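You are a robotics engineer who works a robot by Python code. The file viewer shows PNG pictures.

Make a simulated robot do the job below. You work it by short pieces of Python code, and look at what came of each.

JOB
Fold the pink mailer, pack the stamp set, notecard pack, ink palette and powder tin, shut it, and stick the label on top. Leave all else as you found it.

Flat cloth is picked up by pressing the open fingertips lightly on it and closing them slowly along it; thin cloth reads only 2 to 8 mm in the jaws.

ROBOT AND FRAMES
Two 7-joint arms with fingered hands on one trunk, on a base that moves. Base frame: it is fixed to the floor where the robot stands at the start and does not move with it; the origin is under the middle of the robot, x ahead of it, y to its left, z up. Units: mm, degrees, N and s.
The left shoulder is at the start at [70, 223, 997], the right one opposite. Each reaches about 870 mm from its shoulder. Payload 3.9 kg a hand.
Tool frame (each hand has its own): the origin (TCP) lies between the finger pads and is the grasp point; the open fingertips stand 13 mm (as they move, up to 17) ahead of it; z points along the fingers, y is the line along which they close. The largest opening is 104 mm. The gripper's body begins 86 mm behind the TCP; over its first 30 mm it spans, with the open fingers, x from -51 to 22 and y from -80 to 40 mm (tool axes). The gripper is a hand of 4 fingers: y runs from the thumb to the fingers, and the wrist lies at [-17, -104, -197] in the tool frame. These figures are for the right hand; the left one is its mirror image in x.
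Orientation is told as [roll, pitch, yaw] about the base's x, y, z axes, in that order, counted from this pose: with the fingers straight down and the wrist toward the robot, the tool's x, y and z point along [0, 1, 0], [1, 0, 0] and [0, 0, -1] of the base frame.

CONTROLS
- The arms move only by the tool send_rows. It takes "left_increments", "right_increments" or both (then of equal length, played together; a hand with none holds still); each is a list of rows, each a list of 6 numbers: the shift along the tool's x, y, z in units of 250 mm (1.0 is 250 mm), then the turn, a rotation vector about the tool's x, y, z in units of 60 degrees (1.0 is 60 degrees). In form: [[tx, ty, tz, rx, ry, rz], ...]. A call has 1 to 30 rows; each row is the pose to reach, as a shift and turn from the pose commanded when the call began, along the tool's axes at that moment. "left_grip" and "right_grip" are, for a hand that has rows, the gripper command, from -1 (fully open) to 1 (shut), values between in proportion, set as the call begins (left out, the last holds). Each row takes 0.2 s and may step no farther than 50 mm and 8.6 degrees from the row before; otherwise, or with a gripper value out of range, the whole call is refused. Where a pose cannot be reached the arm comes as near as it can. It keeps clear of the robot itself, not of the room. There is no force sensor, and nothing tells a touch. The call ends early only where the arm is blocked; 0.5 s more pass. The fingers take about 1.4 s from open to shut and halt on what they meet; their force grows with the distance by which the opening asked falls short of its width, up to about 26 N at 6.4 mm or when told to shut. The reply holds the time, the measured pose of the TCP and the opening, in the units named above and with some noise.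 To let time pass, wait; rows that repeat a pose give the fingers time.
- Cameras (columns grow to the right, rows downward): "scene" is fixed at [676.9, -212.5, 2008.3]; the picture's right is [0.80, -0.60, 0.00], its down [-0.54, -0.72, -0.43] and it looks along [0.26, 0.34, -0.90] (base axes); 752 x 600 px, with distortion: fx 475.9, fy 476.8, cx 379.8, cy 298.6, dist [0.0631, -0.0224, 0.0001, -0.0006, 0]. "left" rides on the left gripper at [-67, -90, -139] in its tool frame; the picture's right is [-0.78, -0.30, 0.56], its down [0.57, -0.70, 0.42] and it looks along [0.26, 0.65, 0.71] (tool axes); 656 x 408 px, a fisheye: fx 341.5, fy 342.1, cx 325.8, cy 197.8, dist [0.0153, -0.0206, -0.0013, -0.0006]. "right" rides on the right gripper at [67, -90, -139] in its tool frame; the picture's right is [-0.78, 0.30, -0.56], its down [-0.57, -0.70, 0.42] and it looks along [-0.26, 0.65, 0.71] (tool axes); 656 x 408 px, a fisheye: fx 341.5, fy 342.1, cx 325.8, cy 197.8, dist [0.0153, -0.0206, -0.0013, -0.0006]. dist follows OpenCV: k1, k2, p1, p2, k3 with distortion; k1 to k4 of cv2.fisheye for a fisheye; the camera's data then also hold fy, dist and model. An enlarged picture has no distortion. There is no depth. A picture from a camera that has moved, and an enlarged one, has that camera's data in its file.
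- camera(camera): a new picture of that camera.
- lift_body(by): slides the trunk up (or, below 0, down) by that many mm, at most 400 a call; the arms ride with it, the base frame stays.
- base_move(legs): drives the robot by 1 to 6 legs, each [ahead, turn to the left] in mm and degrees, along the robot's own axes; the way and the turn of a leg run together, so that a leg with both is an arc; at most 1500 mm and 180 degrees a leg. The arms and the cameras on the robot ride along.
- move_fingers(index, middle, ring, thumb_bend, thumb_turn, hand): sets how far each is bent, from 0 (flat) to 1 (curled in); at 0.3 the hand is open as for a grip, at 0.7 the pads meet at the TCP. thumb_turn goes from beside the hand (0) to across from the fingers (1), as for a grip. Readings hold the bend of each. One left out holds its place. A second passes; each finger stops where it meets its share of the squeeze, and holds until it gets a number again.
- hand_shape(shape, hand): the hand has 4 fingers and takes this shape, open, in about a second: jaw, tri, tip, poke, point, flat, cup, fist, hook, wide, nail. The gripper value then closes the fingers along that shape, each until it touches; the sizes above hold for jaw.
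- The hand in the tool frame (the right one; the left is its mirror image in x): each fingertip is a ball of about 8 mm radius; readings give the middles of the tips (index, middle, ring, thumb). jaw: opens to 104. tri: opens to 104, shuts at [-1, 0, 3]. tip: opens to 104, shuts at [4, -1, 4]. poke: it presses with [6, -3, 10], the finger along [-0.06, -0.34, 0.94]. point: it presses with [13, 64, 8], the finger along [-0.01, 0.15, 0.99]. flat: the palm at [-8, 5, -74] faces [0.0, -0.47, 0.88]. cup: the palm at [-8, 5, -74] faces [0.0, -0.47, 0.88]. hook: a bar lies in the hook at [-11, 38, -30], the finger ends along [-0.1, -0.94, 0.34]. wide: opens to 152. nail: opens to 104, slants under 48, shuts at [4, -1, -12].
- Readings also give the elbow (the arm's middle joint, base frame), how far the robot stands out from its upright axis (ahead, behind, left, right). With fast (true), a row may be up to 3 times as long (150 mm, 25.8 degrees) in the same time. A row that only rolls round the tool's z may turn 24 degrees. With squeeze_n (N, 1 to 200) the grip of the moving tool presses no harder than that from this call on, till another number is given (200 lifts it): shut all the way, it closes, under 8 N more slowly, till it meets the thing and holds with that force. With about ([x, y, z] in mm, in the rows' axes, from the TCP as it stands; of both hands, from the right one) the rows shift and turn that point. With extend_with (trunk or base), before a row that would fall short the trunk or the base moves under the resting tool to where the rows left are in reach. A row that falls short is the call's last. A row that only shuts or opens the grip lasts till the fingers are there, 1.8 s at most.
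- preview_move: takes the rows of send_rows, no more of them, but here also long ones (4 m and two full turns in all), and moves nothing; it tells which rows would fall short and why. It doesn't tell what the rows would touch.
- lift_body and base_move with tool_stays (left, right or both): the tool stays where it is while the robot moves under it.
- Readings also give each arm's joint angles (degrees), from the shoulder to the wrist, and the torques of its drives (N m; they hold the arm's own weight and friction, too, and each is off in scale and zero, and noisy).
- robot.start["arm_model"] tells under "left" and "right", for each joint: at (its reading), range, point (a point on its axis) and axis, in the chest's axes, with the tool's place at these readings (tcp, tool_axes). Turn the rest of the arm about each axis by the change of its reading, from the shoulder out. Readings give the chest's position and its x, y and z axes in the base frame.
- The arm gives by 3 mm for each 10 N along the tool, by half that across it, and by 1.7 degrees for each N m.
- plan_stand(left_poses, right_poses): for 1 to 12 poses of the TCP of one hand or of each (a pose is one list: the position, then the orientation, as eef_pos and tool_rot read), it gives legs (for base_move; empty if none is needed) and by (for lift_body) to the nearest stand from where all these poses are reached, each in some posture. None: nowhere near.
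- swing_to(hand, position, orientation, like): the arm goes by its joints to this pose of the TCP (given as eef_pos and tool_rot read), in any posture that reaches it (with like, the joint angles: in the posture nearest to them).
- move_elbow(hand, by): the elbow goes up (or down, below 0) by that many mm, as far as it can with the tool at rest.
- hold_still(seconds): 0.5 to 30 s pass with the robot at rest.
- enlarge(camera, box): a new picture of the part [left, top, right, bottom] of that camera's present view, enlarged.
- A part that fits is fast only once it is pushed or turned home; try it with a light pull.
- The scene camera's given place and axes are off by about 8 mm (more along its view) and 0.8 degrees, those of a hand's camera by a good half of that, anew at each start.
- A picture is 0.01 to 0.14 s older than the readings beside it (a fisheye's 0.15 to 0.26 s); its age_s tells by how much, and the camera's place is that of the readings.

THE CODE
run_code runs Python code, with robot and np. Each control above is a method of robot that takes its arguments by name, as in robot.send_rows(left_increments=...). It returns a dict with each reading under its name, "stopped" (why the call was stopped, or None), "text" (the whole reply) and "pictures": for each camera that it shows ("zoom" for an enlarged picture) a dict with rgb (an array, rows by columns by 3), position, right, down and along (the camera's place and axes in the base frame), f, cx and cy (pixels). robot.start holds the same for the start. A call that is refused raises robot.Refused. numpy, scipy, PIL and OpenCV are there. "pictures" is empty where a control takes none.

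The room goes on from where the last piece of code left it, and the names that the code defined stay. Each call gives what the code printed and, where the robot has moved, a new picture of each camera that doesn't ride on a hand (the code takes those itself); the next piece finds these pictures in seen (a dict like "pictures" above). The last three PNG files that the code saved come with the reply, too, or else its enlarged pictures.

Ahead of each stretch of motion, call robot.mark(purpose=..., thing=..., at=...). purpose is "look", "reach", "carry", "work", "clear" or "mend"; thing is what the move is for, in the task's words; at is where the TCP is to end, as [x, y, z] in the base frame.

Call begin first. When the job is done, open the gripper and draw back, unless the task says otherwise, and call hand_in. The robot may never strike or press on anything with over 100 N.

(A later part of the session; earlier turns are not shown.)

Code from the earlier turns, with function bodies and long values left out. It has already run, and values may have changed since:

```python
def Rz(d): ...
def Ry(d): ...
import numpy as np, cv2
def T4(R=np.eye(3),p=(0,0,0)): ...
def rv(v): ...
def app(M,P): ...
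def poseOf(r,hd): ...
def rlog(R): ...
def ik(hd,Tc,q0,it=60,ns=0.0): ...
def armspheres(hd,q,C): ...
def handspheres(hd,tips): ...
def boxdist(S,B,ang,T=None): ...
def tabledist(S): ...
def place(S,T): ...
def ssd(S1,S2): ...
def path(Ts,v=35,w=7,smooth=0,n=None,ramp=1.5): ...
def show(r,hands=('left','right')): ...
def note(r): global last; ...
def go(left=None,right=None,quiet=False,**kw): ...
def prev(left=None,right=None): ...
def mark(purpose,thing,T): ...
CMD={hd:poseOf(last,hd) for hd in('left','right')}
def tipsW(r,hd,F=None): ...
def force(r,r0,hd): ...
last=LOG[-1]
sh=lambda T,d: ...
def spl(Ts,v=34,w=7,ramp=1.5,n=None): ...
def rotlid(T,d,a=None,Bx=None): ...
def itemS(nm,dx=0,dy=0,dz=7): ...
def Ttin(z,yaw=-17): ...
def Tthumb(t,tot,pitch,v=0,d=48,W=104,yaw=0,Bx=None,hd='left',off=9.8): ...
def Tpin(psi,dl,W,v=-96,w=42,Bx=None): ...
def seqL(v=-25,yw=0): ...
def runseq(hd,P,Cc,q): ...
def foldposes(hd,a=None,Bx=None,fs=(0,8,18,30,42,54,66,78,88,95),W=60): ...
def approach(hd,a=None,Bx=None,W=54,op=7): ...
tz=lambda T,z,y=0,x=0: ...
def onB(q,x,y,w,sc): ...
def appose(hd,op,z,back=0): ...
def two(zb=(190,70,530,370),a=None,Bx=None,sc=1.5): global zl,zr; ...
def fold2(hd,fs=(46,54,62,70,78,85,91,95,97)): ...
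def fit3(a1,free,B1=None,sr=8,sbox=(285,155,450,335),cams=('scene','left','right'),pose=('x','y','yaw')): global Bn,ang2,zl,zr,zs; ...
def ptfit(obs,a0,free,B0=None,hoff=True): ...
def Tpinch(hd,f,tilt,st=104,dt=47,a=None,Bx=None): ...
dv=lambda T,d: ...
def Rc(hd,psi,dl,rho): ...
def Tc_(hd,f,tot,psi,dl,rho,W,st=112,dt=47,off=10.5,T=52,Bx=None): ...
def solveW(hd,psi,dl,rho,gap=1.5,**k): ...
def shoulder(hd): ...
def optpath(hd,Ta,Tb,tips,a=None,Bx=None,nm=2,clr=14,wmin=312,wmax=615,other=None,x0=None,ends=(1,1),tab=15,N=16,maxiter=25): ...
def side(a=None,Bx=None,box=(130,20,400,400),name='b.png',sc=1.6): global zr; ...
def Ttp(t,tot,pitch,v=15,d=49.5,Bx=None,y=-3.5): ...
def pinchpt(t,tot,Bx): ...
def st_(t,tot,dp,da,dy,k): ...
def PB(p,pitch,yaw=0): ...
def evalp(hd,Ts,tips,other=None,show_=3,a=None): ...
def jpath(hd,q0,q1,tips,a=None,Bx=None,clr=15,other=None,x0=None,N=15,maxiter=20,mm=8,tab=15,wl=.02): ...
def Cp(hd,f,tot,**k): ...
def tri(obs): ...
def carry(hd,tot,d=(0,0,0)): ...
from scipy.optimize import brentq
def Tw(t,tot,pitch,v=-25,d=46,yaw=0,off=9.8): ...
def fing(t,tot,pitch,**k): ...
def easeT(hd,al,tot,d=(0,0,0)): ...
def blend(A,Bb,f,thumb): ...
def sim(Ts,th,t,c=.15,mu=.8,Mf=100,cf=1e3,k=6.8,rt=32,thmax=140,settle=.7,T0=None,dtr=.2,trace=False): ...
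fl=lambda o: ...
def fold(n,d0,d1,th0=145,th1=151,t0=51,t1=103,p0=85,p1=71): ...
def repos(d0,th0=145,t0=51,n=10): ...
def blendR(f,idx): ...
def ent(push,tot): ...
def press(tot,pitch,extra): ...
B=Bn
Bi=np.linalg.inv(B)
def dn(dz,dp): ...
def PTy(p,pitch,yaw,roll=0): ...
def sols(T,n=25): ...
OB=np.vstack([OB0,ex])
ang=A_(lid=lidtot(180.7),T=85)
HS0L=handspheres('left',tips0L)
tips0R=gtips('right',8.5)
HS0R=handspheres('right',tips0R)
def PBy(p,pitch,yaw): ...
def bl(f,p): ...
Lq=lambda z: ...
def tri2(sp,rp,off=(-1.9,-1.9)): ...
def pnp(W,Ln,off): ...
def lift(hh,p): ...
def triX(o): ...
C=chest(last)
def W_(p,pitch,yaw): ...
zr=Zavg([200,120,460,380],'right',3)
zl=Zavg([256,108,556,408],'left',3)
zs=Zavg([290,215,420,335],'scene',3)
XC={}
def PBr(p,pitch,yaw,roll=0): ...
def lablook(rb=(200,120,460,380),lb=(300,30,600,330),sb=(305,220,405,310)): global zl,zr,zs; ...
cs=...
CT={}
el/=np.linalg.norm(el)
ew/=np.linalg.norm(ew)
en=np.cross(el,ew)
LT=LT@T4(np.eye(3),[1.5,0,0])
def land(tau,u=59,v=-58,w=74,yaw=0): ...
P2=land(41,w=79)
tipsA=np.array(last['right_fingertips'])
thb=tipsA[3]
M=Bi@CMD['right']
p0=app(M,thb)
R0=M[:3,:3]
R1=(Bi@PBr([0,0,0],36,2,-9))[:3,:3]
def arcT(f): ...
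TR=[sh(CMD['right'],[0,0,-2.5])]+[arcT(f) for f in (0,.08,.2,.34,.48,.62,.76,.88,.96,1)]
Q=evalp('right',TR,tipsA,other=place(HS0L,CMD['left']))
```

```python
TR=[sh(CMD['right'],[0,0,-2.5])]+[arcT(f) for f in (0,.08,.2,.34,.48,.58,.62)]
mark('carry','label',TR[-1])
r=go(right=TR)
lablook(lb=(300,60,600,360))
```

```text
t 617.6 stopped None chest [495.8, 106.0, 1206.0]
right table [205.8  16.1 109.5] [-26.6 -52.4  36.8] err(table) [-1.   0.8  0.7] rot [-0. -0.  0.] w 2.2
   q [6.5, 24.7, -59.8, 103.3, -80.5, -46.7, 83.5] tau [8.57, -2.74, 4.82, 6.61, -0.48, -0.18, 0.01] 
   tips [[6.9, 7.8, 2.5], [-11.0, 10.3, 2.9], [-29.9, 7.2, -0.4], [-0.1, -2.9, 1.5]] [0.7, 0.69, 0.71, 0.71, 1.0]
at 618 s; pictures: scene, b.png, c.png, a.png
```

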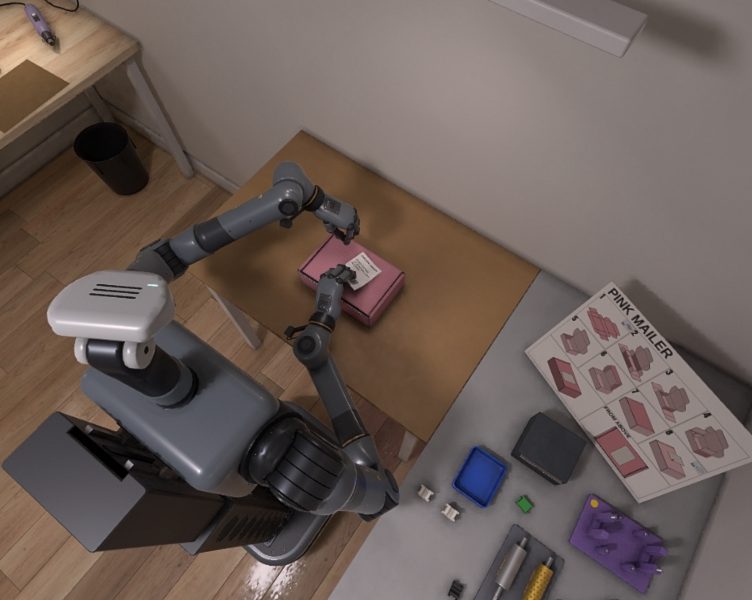

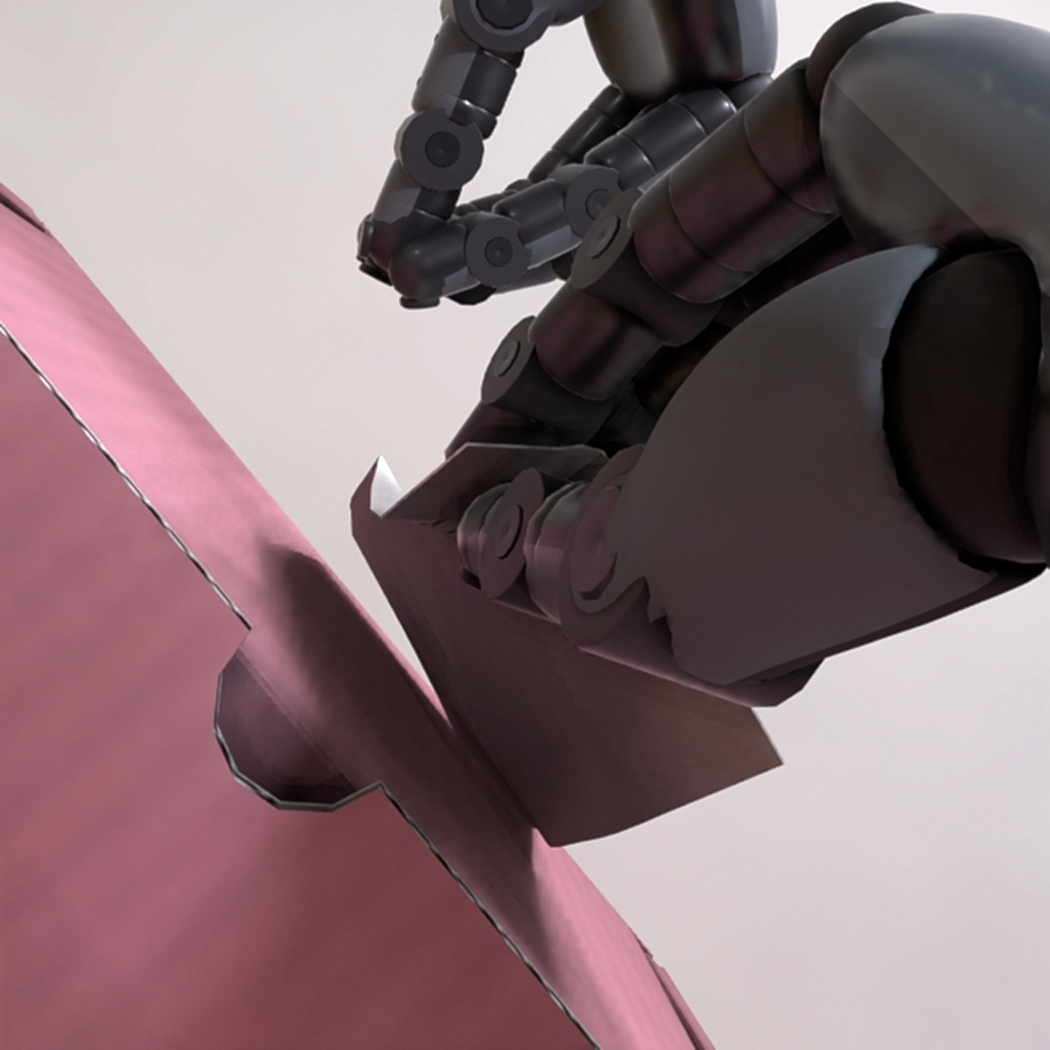

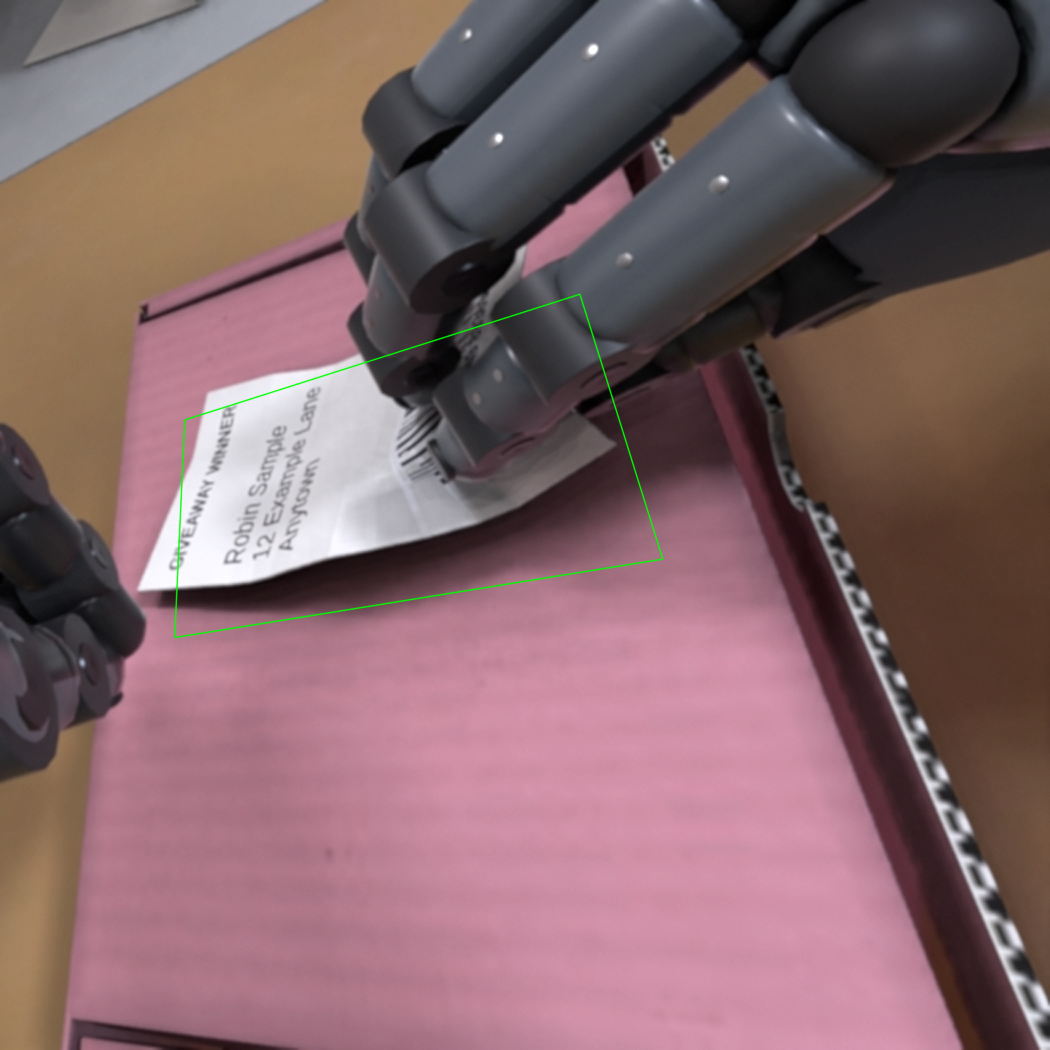

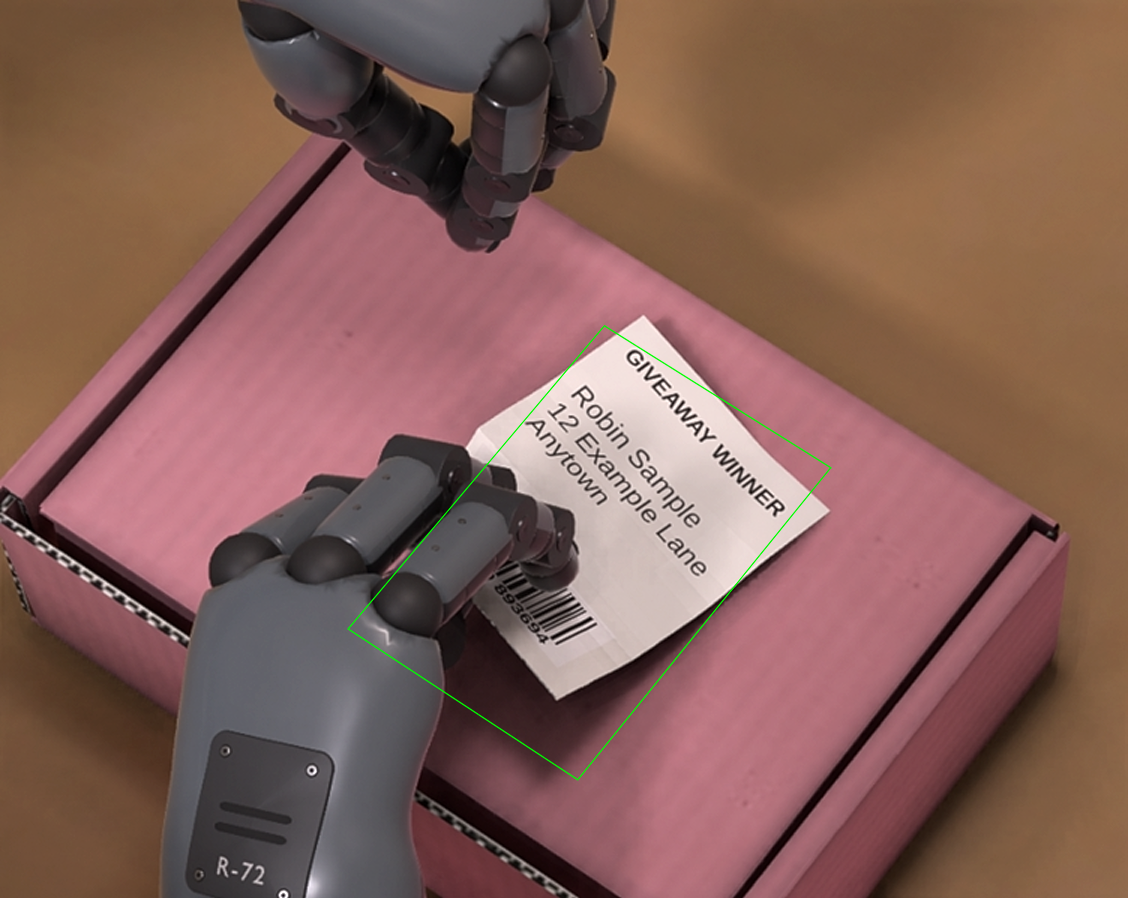

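```python
cs={'far left':[(zs,'scene',1.5,(644,316)),(zl,'left',1.6,(138,590))],
'far right':[(zs,'scene',1.5,(829,511)),(zl,'left',1.6,(207,393)),(zr,'right',1.6,(550,847))],
'near right':[(zs,'scene',1.5,(557,699)),(zr,'right',1.6,(783,764))],
'kink':[(zs,'scene',1.5,(478,427)),(zl,'left',1.6,(330,557)),(zr,'right',1.6,(380,456))],
'near left':[(zr,'right',1.6,(468,444)),(zl,'left',1.6,(616,444))]}
for k,o in cs.items():
    X,e=triX(o);XC[k]=app(Bi,X);print(k,XC[k].round(1),e)
print('yaw far edge',np.degrees(np.arctan2(*(XC['far right']-XC['far left'])[[0,1]]*[1,-1])))
def unfold(T):
    M=Bi@T@LT;n=M[:3,2];ax=np.cross(n,[0,0,1]);an=np.degrees(np.arcsin(np.linalg.norm(ax)));Ru=rv(ax/np.linalg.norm(ax)*an)
    e=Ru@M[:3,0];t=app(Bi@T,thb)
    P=[t+Ru@(app(Bi@T,CT[k])-t) for k in ('far left','far right')]
    return round(np.degrees(np.arctan2(e[1],e[0])),1),round(an),round(np.degrees(np.arctan2(ax[0],-ax[1]))),np.round(P)[:,:2].tolist()
print('now',unfold(CMD['right']),'landing',unfold(P2))
def endT(pitch,yaw,roll,p=(-39,-5.5,85.5)):
    R=(Bi@PBr([0,0,0],pitch,yaw,roll))[:3,:3];return B@T4(R,np.array(p)-R@thb)
for pitch,roll in [(36,-9),(33,-20),(31,-28),(30,-36)]:
    y=brentq(lambda y:unfold(endT(pitch,y,roll))[0],-30,40);T=endT(pitch,y,roll)
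    q,e=ik('right',np.linalg.inv(C)@T,np.array(last['right_joint angles']),ns=1);S=np.vstack([place(handspheres('right',tipsA),T),armspheres('right',q,C)[3:]])
    D=boxdist(S,B,ang)
    print(pitch,roll,round(y,1),unfold(T),q.round(),'table',round(tabledist(S).min()),'OB',round(ssd(S,OB)),{k:(round(float(v.min()),1),int(v.argmin())) for k,v in D.items() if v.min()<12},app(Bi@T,tipsA).round().tolist(),app(Bi@T,CT['near left']).round())
```

```text
far left [65.6  8.2 81.9] [ 0.5 -1.5  1.6 -0.2]
far right [ 50.  -67.6  72.1] [ 3.   0.2  2.5 -3.1 -3.5 -3.1]
near right [-52.5 -51.5 110.5] [-0.3 -0.4  0.1  0.4]
kink [ 5.3 17.4 97.1] [ 0.8 -0.8  0.9 -0.6 -0.7 -0.4]
near left [-52.3  10.6 105.8] [-0.2 -0.1 -0.  -0.2]
yaw far edge -11.60072886328337
now (np.float64(-7.9), 49, -24, [[65.0, 8.0], [53.0, -66.0]]) landing (np.float64(0.0), 41, 0, [[80.0, 17.0], [79.0, -58.0]])
36 -9 15.0 (np.float64(0.0), 56, -23, [[57.0, 24.0], [55.0, -51.0]]) [  7.  29. -60. 102. -81. -41.  98.] table 27 OB 86 {'lid': (6.5, 3)} [[-35.0, 4.0, 93.0], [-27.0, -11.0, 97.0], [-25.0, -31.0, 98.0], [-39.0, -6.0, 85.0]] [-60.  10.  89.]
33 -20 11.7 (np.float64(0.0), 49, -16, [[57.0, 24.0], [55.0, -51.0]]) [  9.  31. -61. 102. -84. -40.  93.] table 24 OB 84 {'lid': (6.5, 3)} [[-36.0, 6.0, 91.0], [-28.0, -9.0, 98.0], [-25.0, -28.0, 103.0], [-39.0, -5.0, 86.0]] [-61.   9.  85.]
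31 -28 9.8 (np.float64(0.0), 44, -8, [[57.0, 24.0], [55.0, -51.0]]) [ 11.  33. -62. 102. -85. -38.  89.] table 24 OB 84 {'lid': (6.5, 3)} [[-37.0, 6.0, 90.0], [-29.0, -7.0, 99.0], [-25.0, -25.0, 106.0], [-39.0, -5.0, 85.0]] [-62.   8.  82.]
30 -36 8.3 (np.float64(0.0), 42, 1, [[57.0, 24.0], [55.0, -51.0]]) [ 12.  34. -62. 103. -83. -36.  82.] table 29 OB 84 {'lid': (6.5, 3)} [[-38.0, 7.0, 89.0], [-29.0, -5.0, 100.0], [-25.0, -22.0, 109.0], [-39.0, -5.0, 85.0]] [-62.   7.  79.]
at 618 s; pictures: none, as the robot has not moved
```

```python
END=endT(32,13,-23,(-36.5,-10.5,86));print(unfold(END))
Ma=Bi@CMD['right'];Mb=Bi@END;pa=app(Ma,thb);pb=app(Mb,thb)
TR=[]
for f,g in [(.15,.06),(.38,.2),(.62,.4),(.82,.62),(.95,.82),(1,.95),(1,1)]:
    R=rv(rlog(Mb[:3,:3]@Ma[:3,:3].T)*f)@Ma[:3,:3];p=pa+(pb-pa)*np.array([g,f,g]);TR.append(B@T4(R,p-R@thb))
print([unfold(T)[0] for T in TR])
Q=evalp('right',TR,tipsA,other=place(HS0L,CMD['left']))
r1=dict(last)
mark('carry','label',TR[-1])
r=go(right=TR)
print(force(last,r1,'right').round(1),app(Bi,tipsW(last,'right')).round(1).tolist())
lablook(lb=(300,60,600,360))
```

```text
(np.float64(2.1), 47, -11, [[58.0, 23.0], [59.0, -52.0]])
[np.float64(-6.4), np.float64(-4.0), np.float64(-1.7), np.float64(0.3), np.float64(1.6), np.float64(2.1), np.float64(2.1)]
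right 7 [[7, 26, -60, 103, -81, -45, 85], [10, 32, -61, 103, -84, -39, 92], [11, 34, -61, 102, -86, -37, 95]] [ 11.  34. -61. 102. -86. -37.  95.] E 0.0 dq 3.0
right box 7 ('lid', 6, 3) table 25 clutter 84 other 59 jm 41
t 619.2 stopped None chest [495.7, 103.9, 1206.9]
right table [202.7  13.4  93.9] [-32.4 -51.4  52.6] err(table) [-1.2  0.1  3.2] rot [-0.2  0.  -0.2] w 2.2
   q [10.4, 34.3, -60.7, 103.4, -85.3, -36.8, 94.2] tau [8.12, 0.71, 4.53, 4.09, 0.34, 0.15, -0.01] 
   tips [[6.9, 7.8, 2.5], [-11.0, 10.3, 2.9], [-29.9, 7.2, -0.4], [0.0, -1.4, 1.4]] [0.7, 0.69, 0.71, 0.71, 1.0]
[-3.5 -0.7  5.8] [[-35.6, 1.0, 94.7], [-27.0, -12.8, 102.4], [-23.1, -31.0, 108.0], [-37.2, -9.6, 90.4]]
at 619 s; pictures: scene, b.png, c.png, a.png
```

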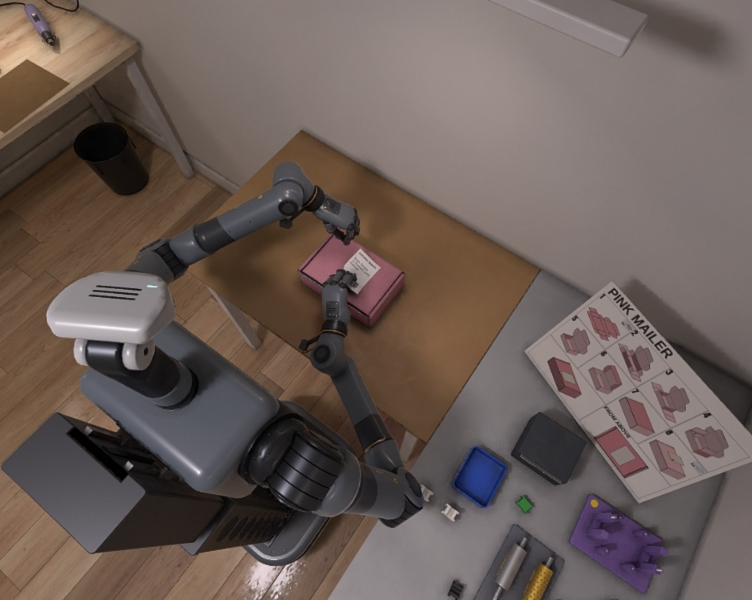

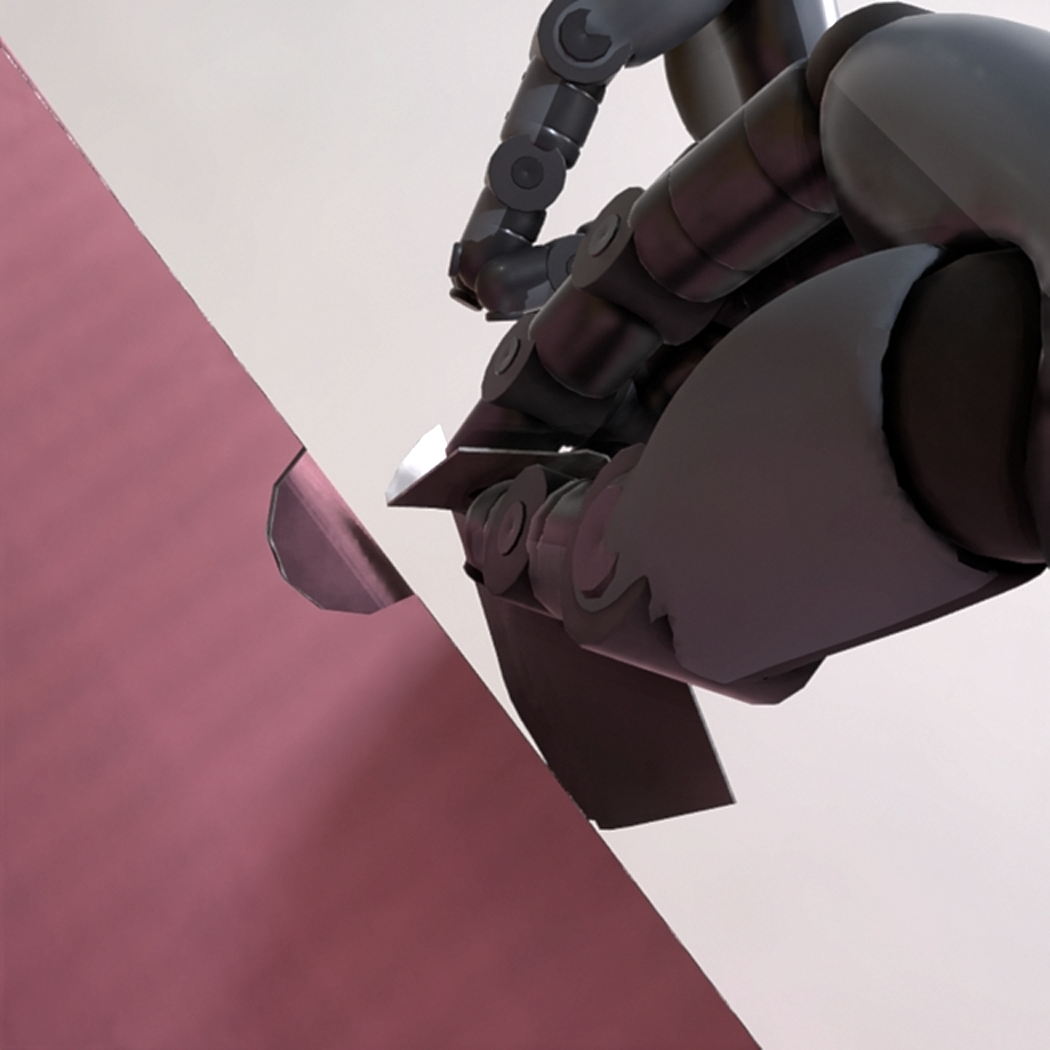

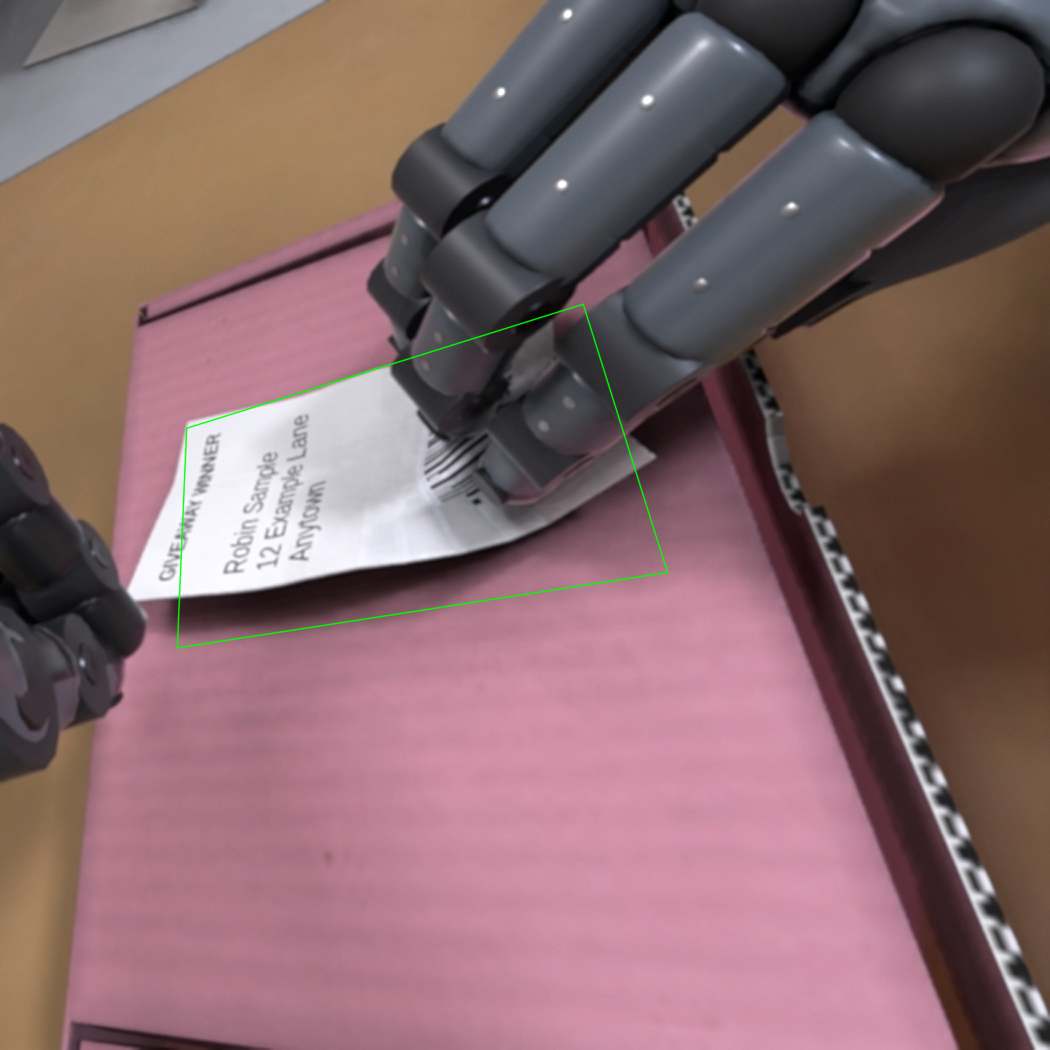

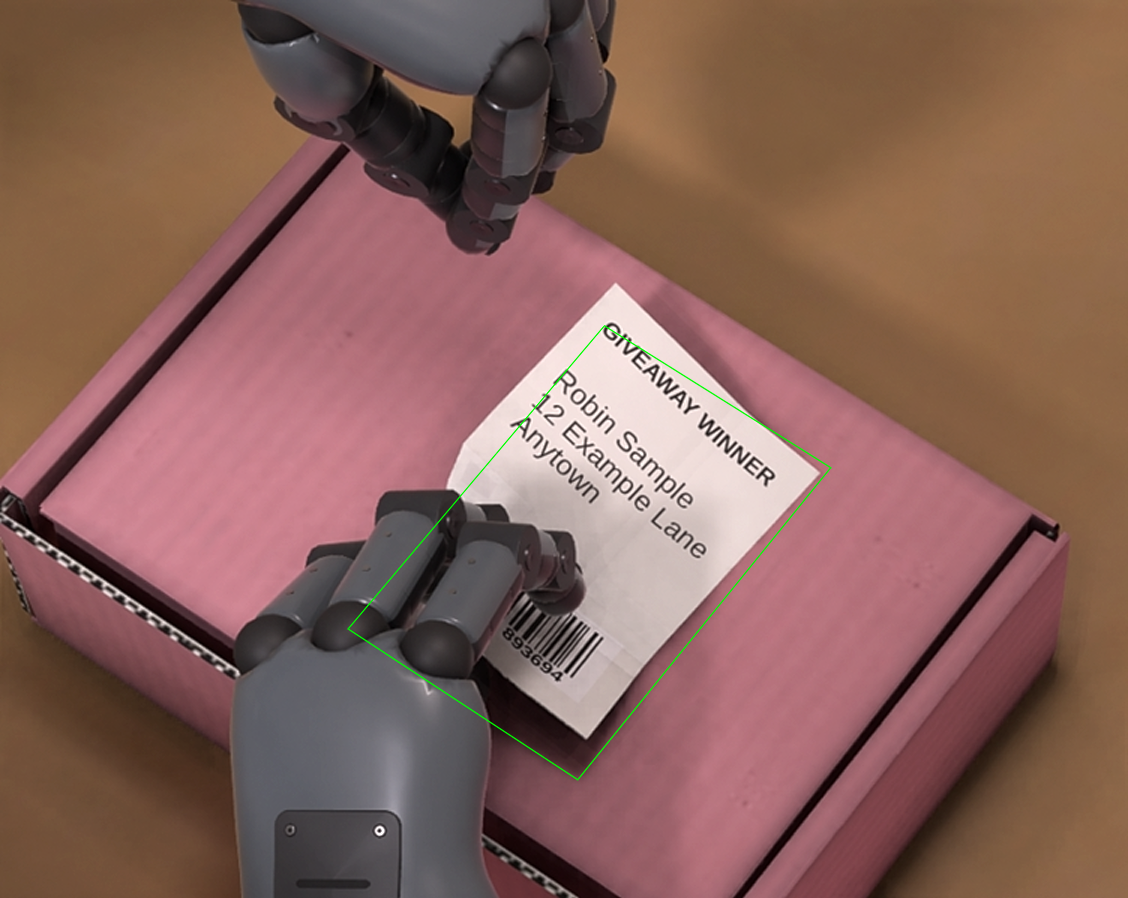

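```python
cs={'far left':[(zs,'scene',1.5,(615,283)),(zl,'left',1.6,(126,600))],
'far right':[(zs,'scene',1.5,(820,474)),(zl,'left',1.6,(189,420))],
'near right':[(zs,'scene',1.5,(587,739)),(zr,'right',1.6,(735,802))],
'near left':[(zr,'right',1.6,(460,448)),(zl,'left',1.6,(656,458))]}
for k,o in cs.items():
    X,e=triX(o);XC[k]=app(Bi,X);print(k,XC[k].round(1),e)
tipsLA=np.array(last['left_fingertips']);HSLA=handspheres('left',tipsLA);HSRA=handspheres('right',tipsA)
def pinT(u,v,w,pitch=88,yaw=-65):
    R=(Bi@PBy([0,0,0],pitch,yaw))[:3,:3];return B@T4(R,np.array([u,v,w])-R@tipsLA[:2].mean(0))
PIN=pinT(38,-34,79.5)
print(app(Bi@PIN,tipsLA).round(1).tolist())
TL=spl([CMD['left'],pinT(43,8,128,86),pinT(39,-26,110),pinT(38,-34,90)],v=20,w=4,ramp=1.5)[:-1]+[pinT(38,-34,88),pinT(38,-34,83),PIN]
Q=evalp('left',TL,tipsLA,other=np.vstack([place(HSRA,CMD['right']),armspheres('right',np.array(last['right_joint angles']),C)]))
print([app(Bi@T,tipsLA[0]).round().tolist() for T in TL])
prev(left=TL)
```

```text
far left [61.9 15.  96. ] [ 0.2 -0.6  0.6 -0.1]
far right [ 56.9 -56.9  74.5] [ 0.7 -1.4  1.5 -0.1]
near right [-49.3 -56.8  88.8] [-0.8 -0.9  0.3  0.9]
near left [-57.9   2.6  88.8] [0.7 0.3 0.2 0.6]
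[[30.2, -38.3, 79.4], [45.8, -29.7, 79.6], [63.6, -23.1, 83.1], [33.9, -28.8, 81.4]]
left 9 [[29, 37, -24, 108, 66, -74, -22], [33, 32, -31, 107, 59, -74, -15], [32, 29, -35, 104, 55, -71, -15]] [ 32.  29. -36. 103.  55. -70. -16.] E 0.0 dq 2.0
left box 0 ('lid', 8, 1) table 73 clutter 481 other 30 jm 36
[[40.0, 36.0, 132.0], [37.0, 18.0, 130.0], [35.0, 1.0, 127.0], [33.0, -15.0, 121.0], [31.0, -29.0, 111.0], [30.0, -37.0, 96.0], [30.0, -38.0, 88.0], [30.0, -38.0, 83.0], [30.0, -38.0, 79.0]]
every row is in reach
at 619 s; pictures: scene
```

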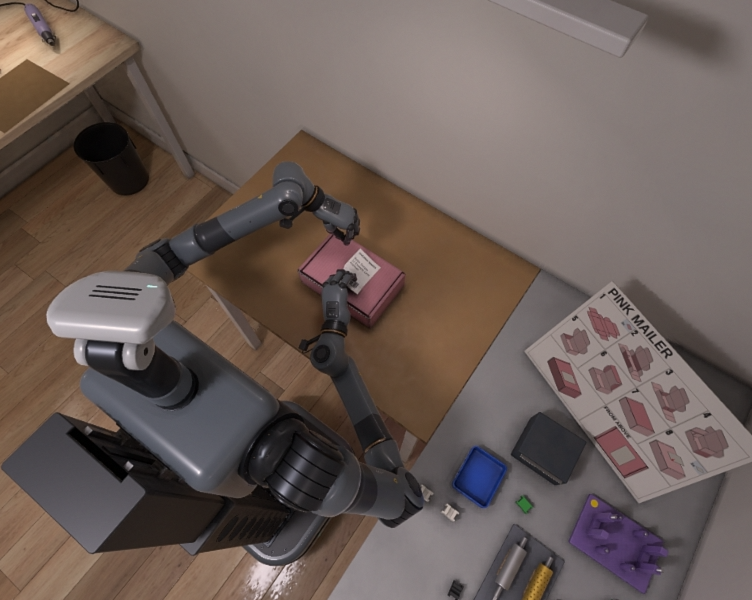

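```python
PIN=pinT(35,-38,79.5)
TL=spl([CMD['left'],pinT(42,6,128,86),pinT(36,-30,110),pinT(35,-38,90)],v=20,w=4,ramp=1.5)[:-1]+[pinT(35,-38,88),pinT(35,-38,83),PIN]
r1=dict(last)
mark('work','label',TL[-1])
r=go(left=TL)
print(force(last,r1,'left').round(1),app(Bi,tipsW(last,'left')).round(1).tolist())
lablook(lb=(250,100,550,400))
```

```text
t 621.3 stopped None chest [495.5, 104.2, 1206.9]
left table [271.1 -12.9  88.4] [ -0.1  -2.2 -64.7] err(table) [-1.3 -0.1  4.1] rot [-0.2 -0.1  0.2] w 0.1
   q [32.1, 29.2, -36.0, 103.8, 54.5, -70.2, -14.6] tau [11.43, 1.56, 4.89, 4.99, -0.5, 0.28, -0.06] 
   tips [[-6.8, 3.8, 3.3], [11.0, 2.6, 3.1], [29.9, 4.3, -0.4], [0.6, -3.2, 1.1]] [0.71, 0.71, 0.71, 0.73, 1.0]
[-0.4  0.9  5.6] [[25.9, -42.4, 83.6], [41.5, -33.8, 83.7], [59.3, -27.3, 87.2], [29.6, -32.8, 85.5]]
at 621 s; pictures: scene, b.png, c.png, a.png
```

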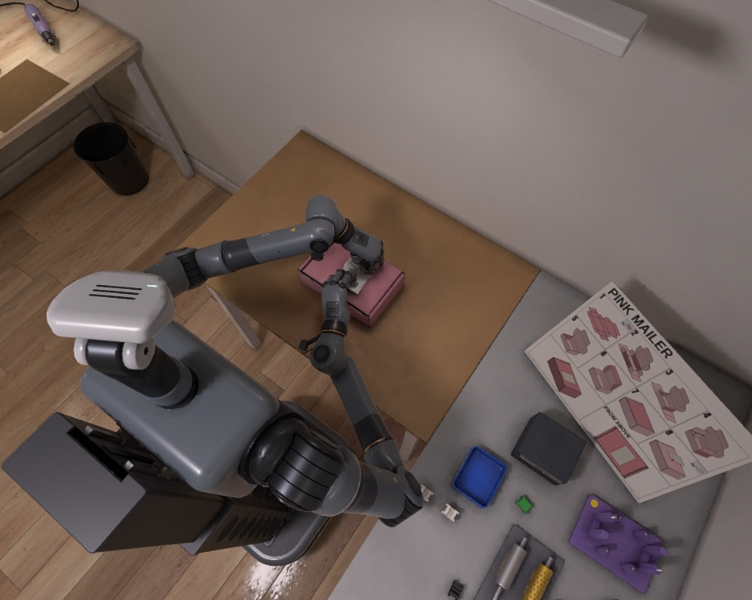

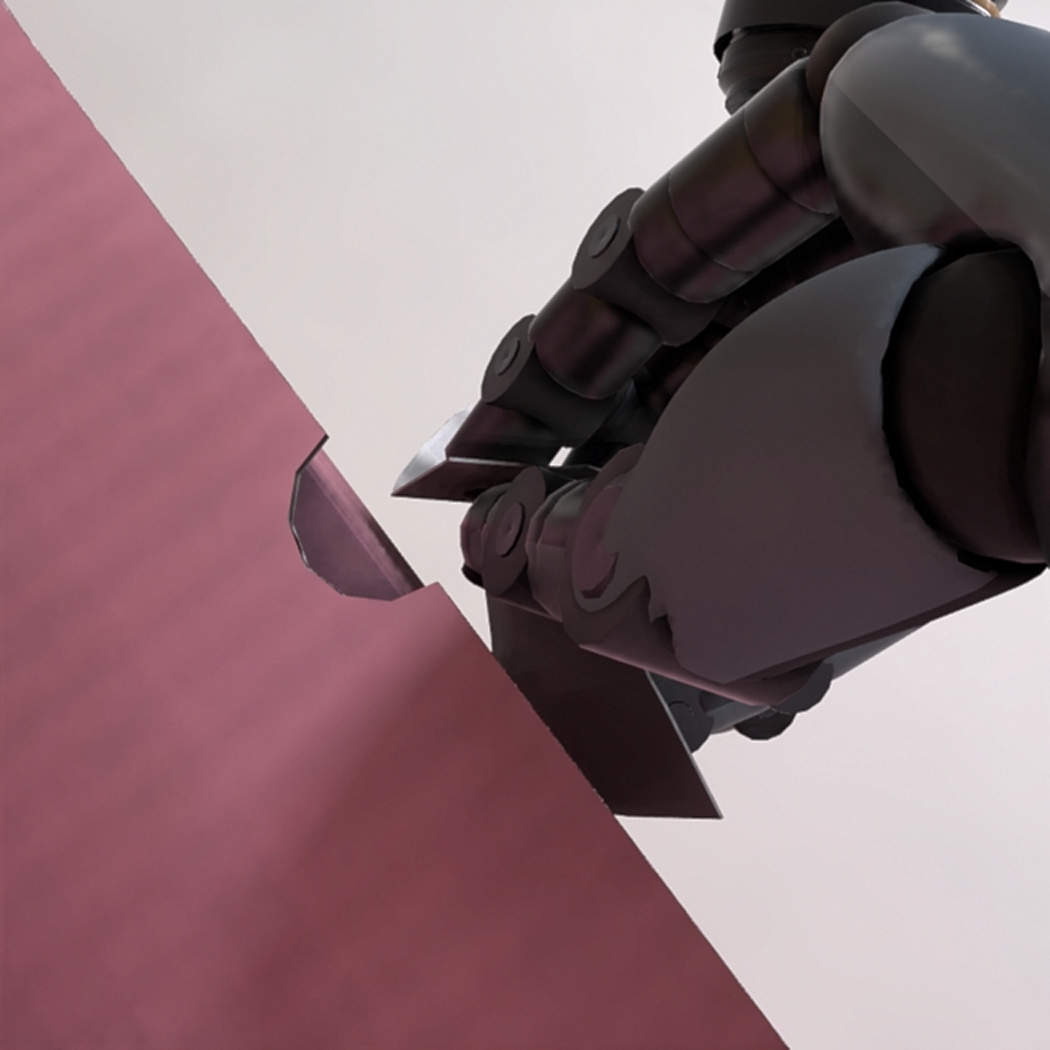

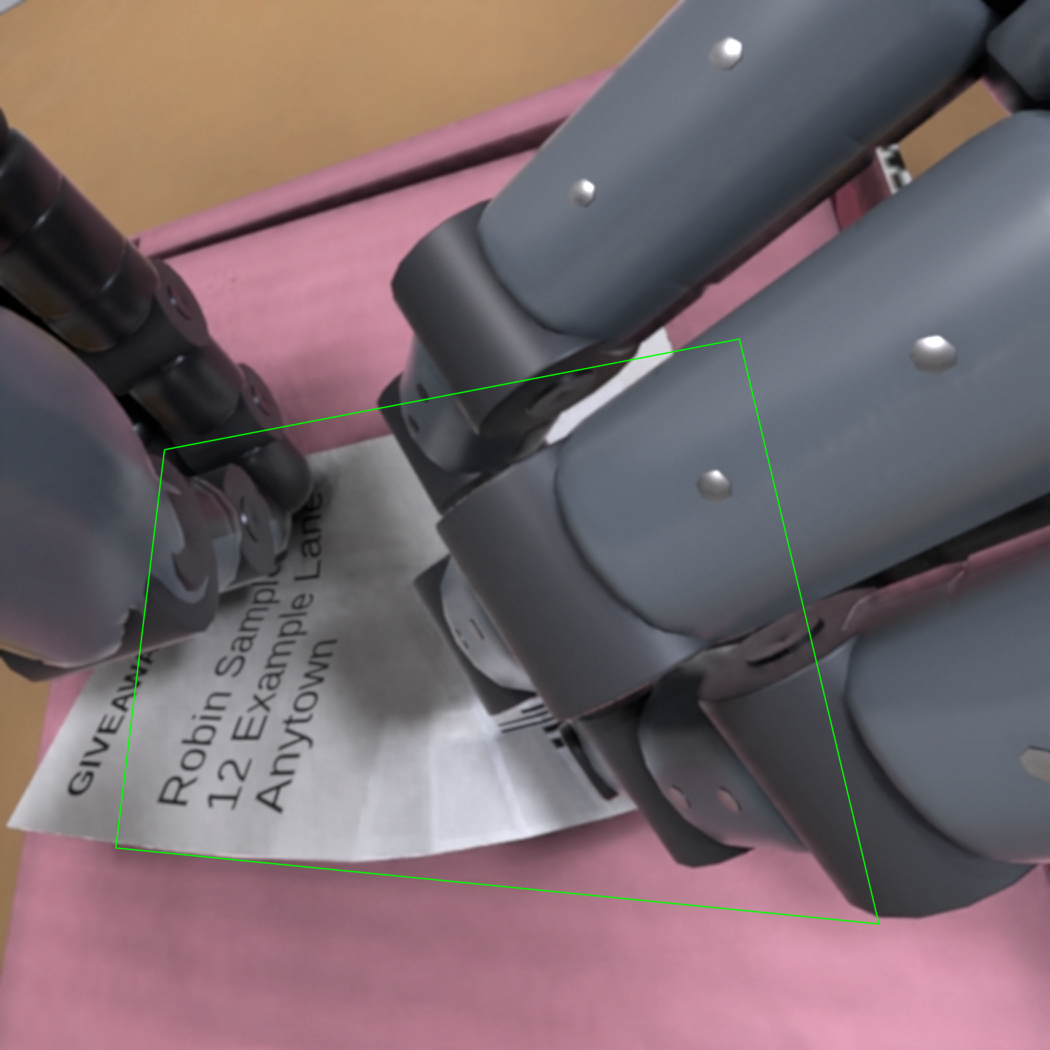

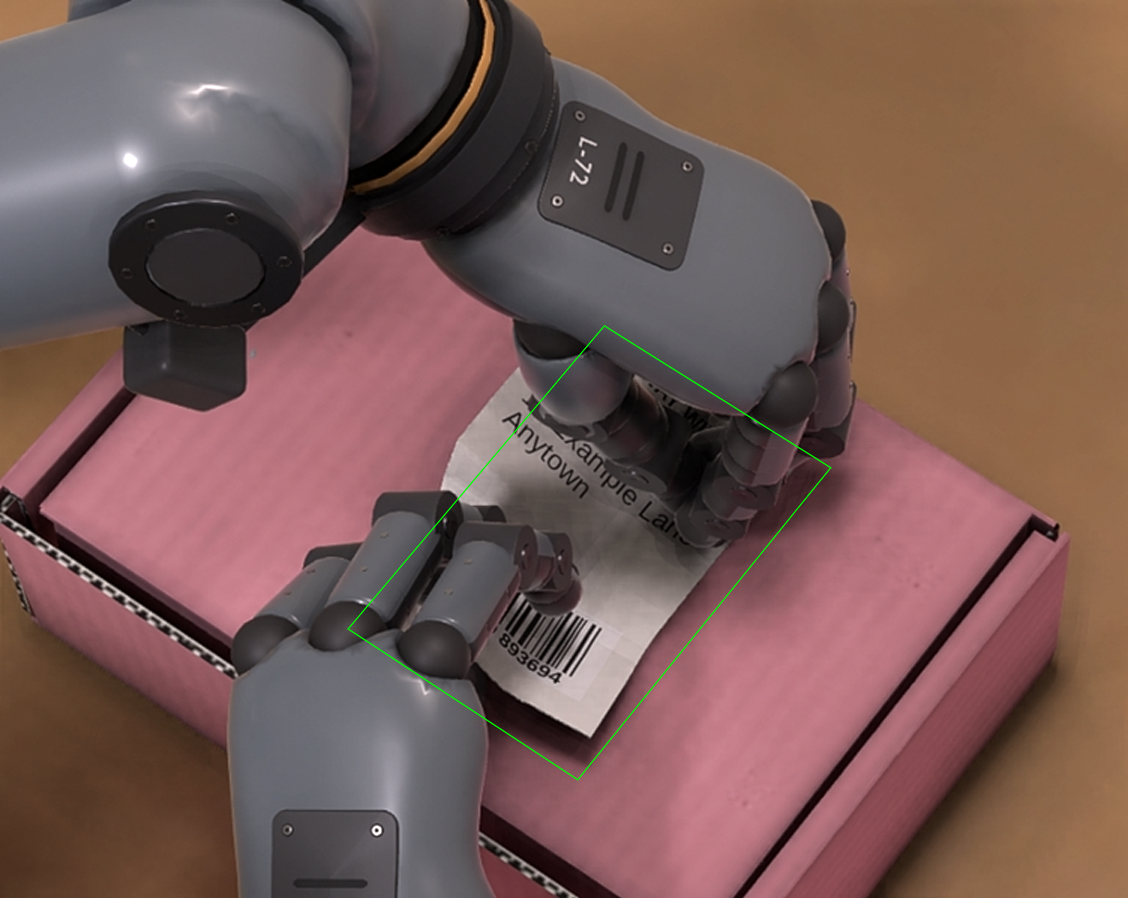

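```python
mark('clear','label',CMD['right'])
r=note(robot.move_fingers(index=.56,middle=.56,ring=.56,hand='right'));show(r,['right'])
print(app(Bi,tipsW(last,'right')).round(1).tolist())
lablook(lb=(250,100,550,400))
```

```text
t 623.3 stopped None chest [493.8, 104.4, 1206.5]
right table [203.3  14.3  90.3] [-32.3 -51.1  52.6] err(table) [-0.6  1.  -0.4] rot [ 0.   0.  -0.3] w 8.6
   q [10.6, 34.0, -60.8, 102.7, -85.5, -36.8, 94.5] tau [10.19, 0.18, 6.91, 5.63, -0.07, -0.44, 0.01] 
   tips [[8.5, 20.4, 3.2], [-10.9, 21.0, 3.4], [-31.1, 21.0, -0.6], [-1.5, -2.5, 1.4]] [0.61, 0.6, 0.6, 0.73, 1.0]
[[-30.2, 9.6, 99.9], [-21.8, -6.5, 106.8], [-16.8, -24.3, 115.7], [-36.4, -10.5, 86.4]]
at 624 s; pictures: scene, b.png, c.png, a.png
```

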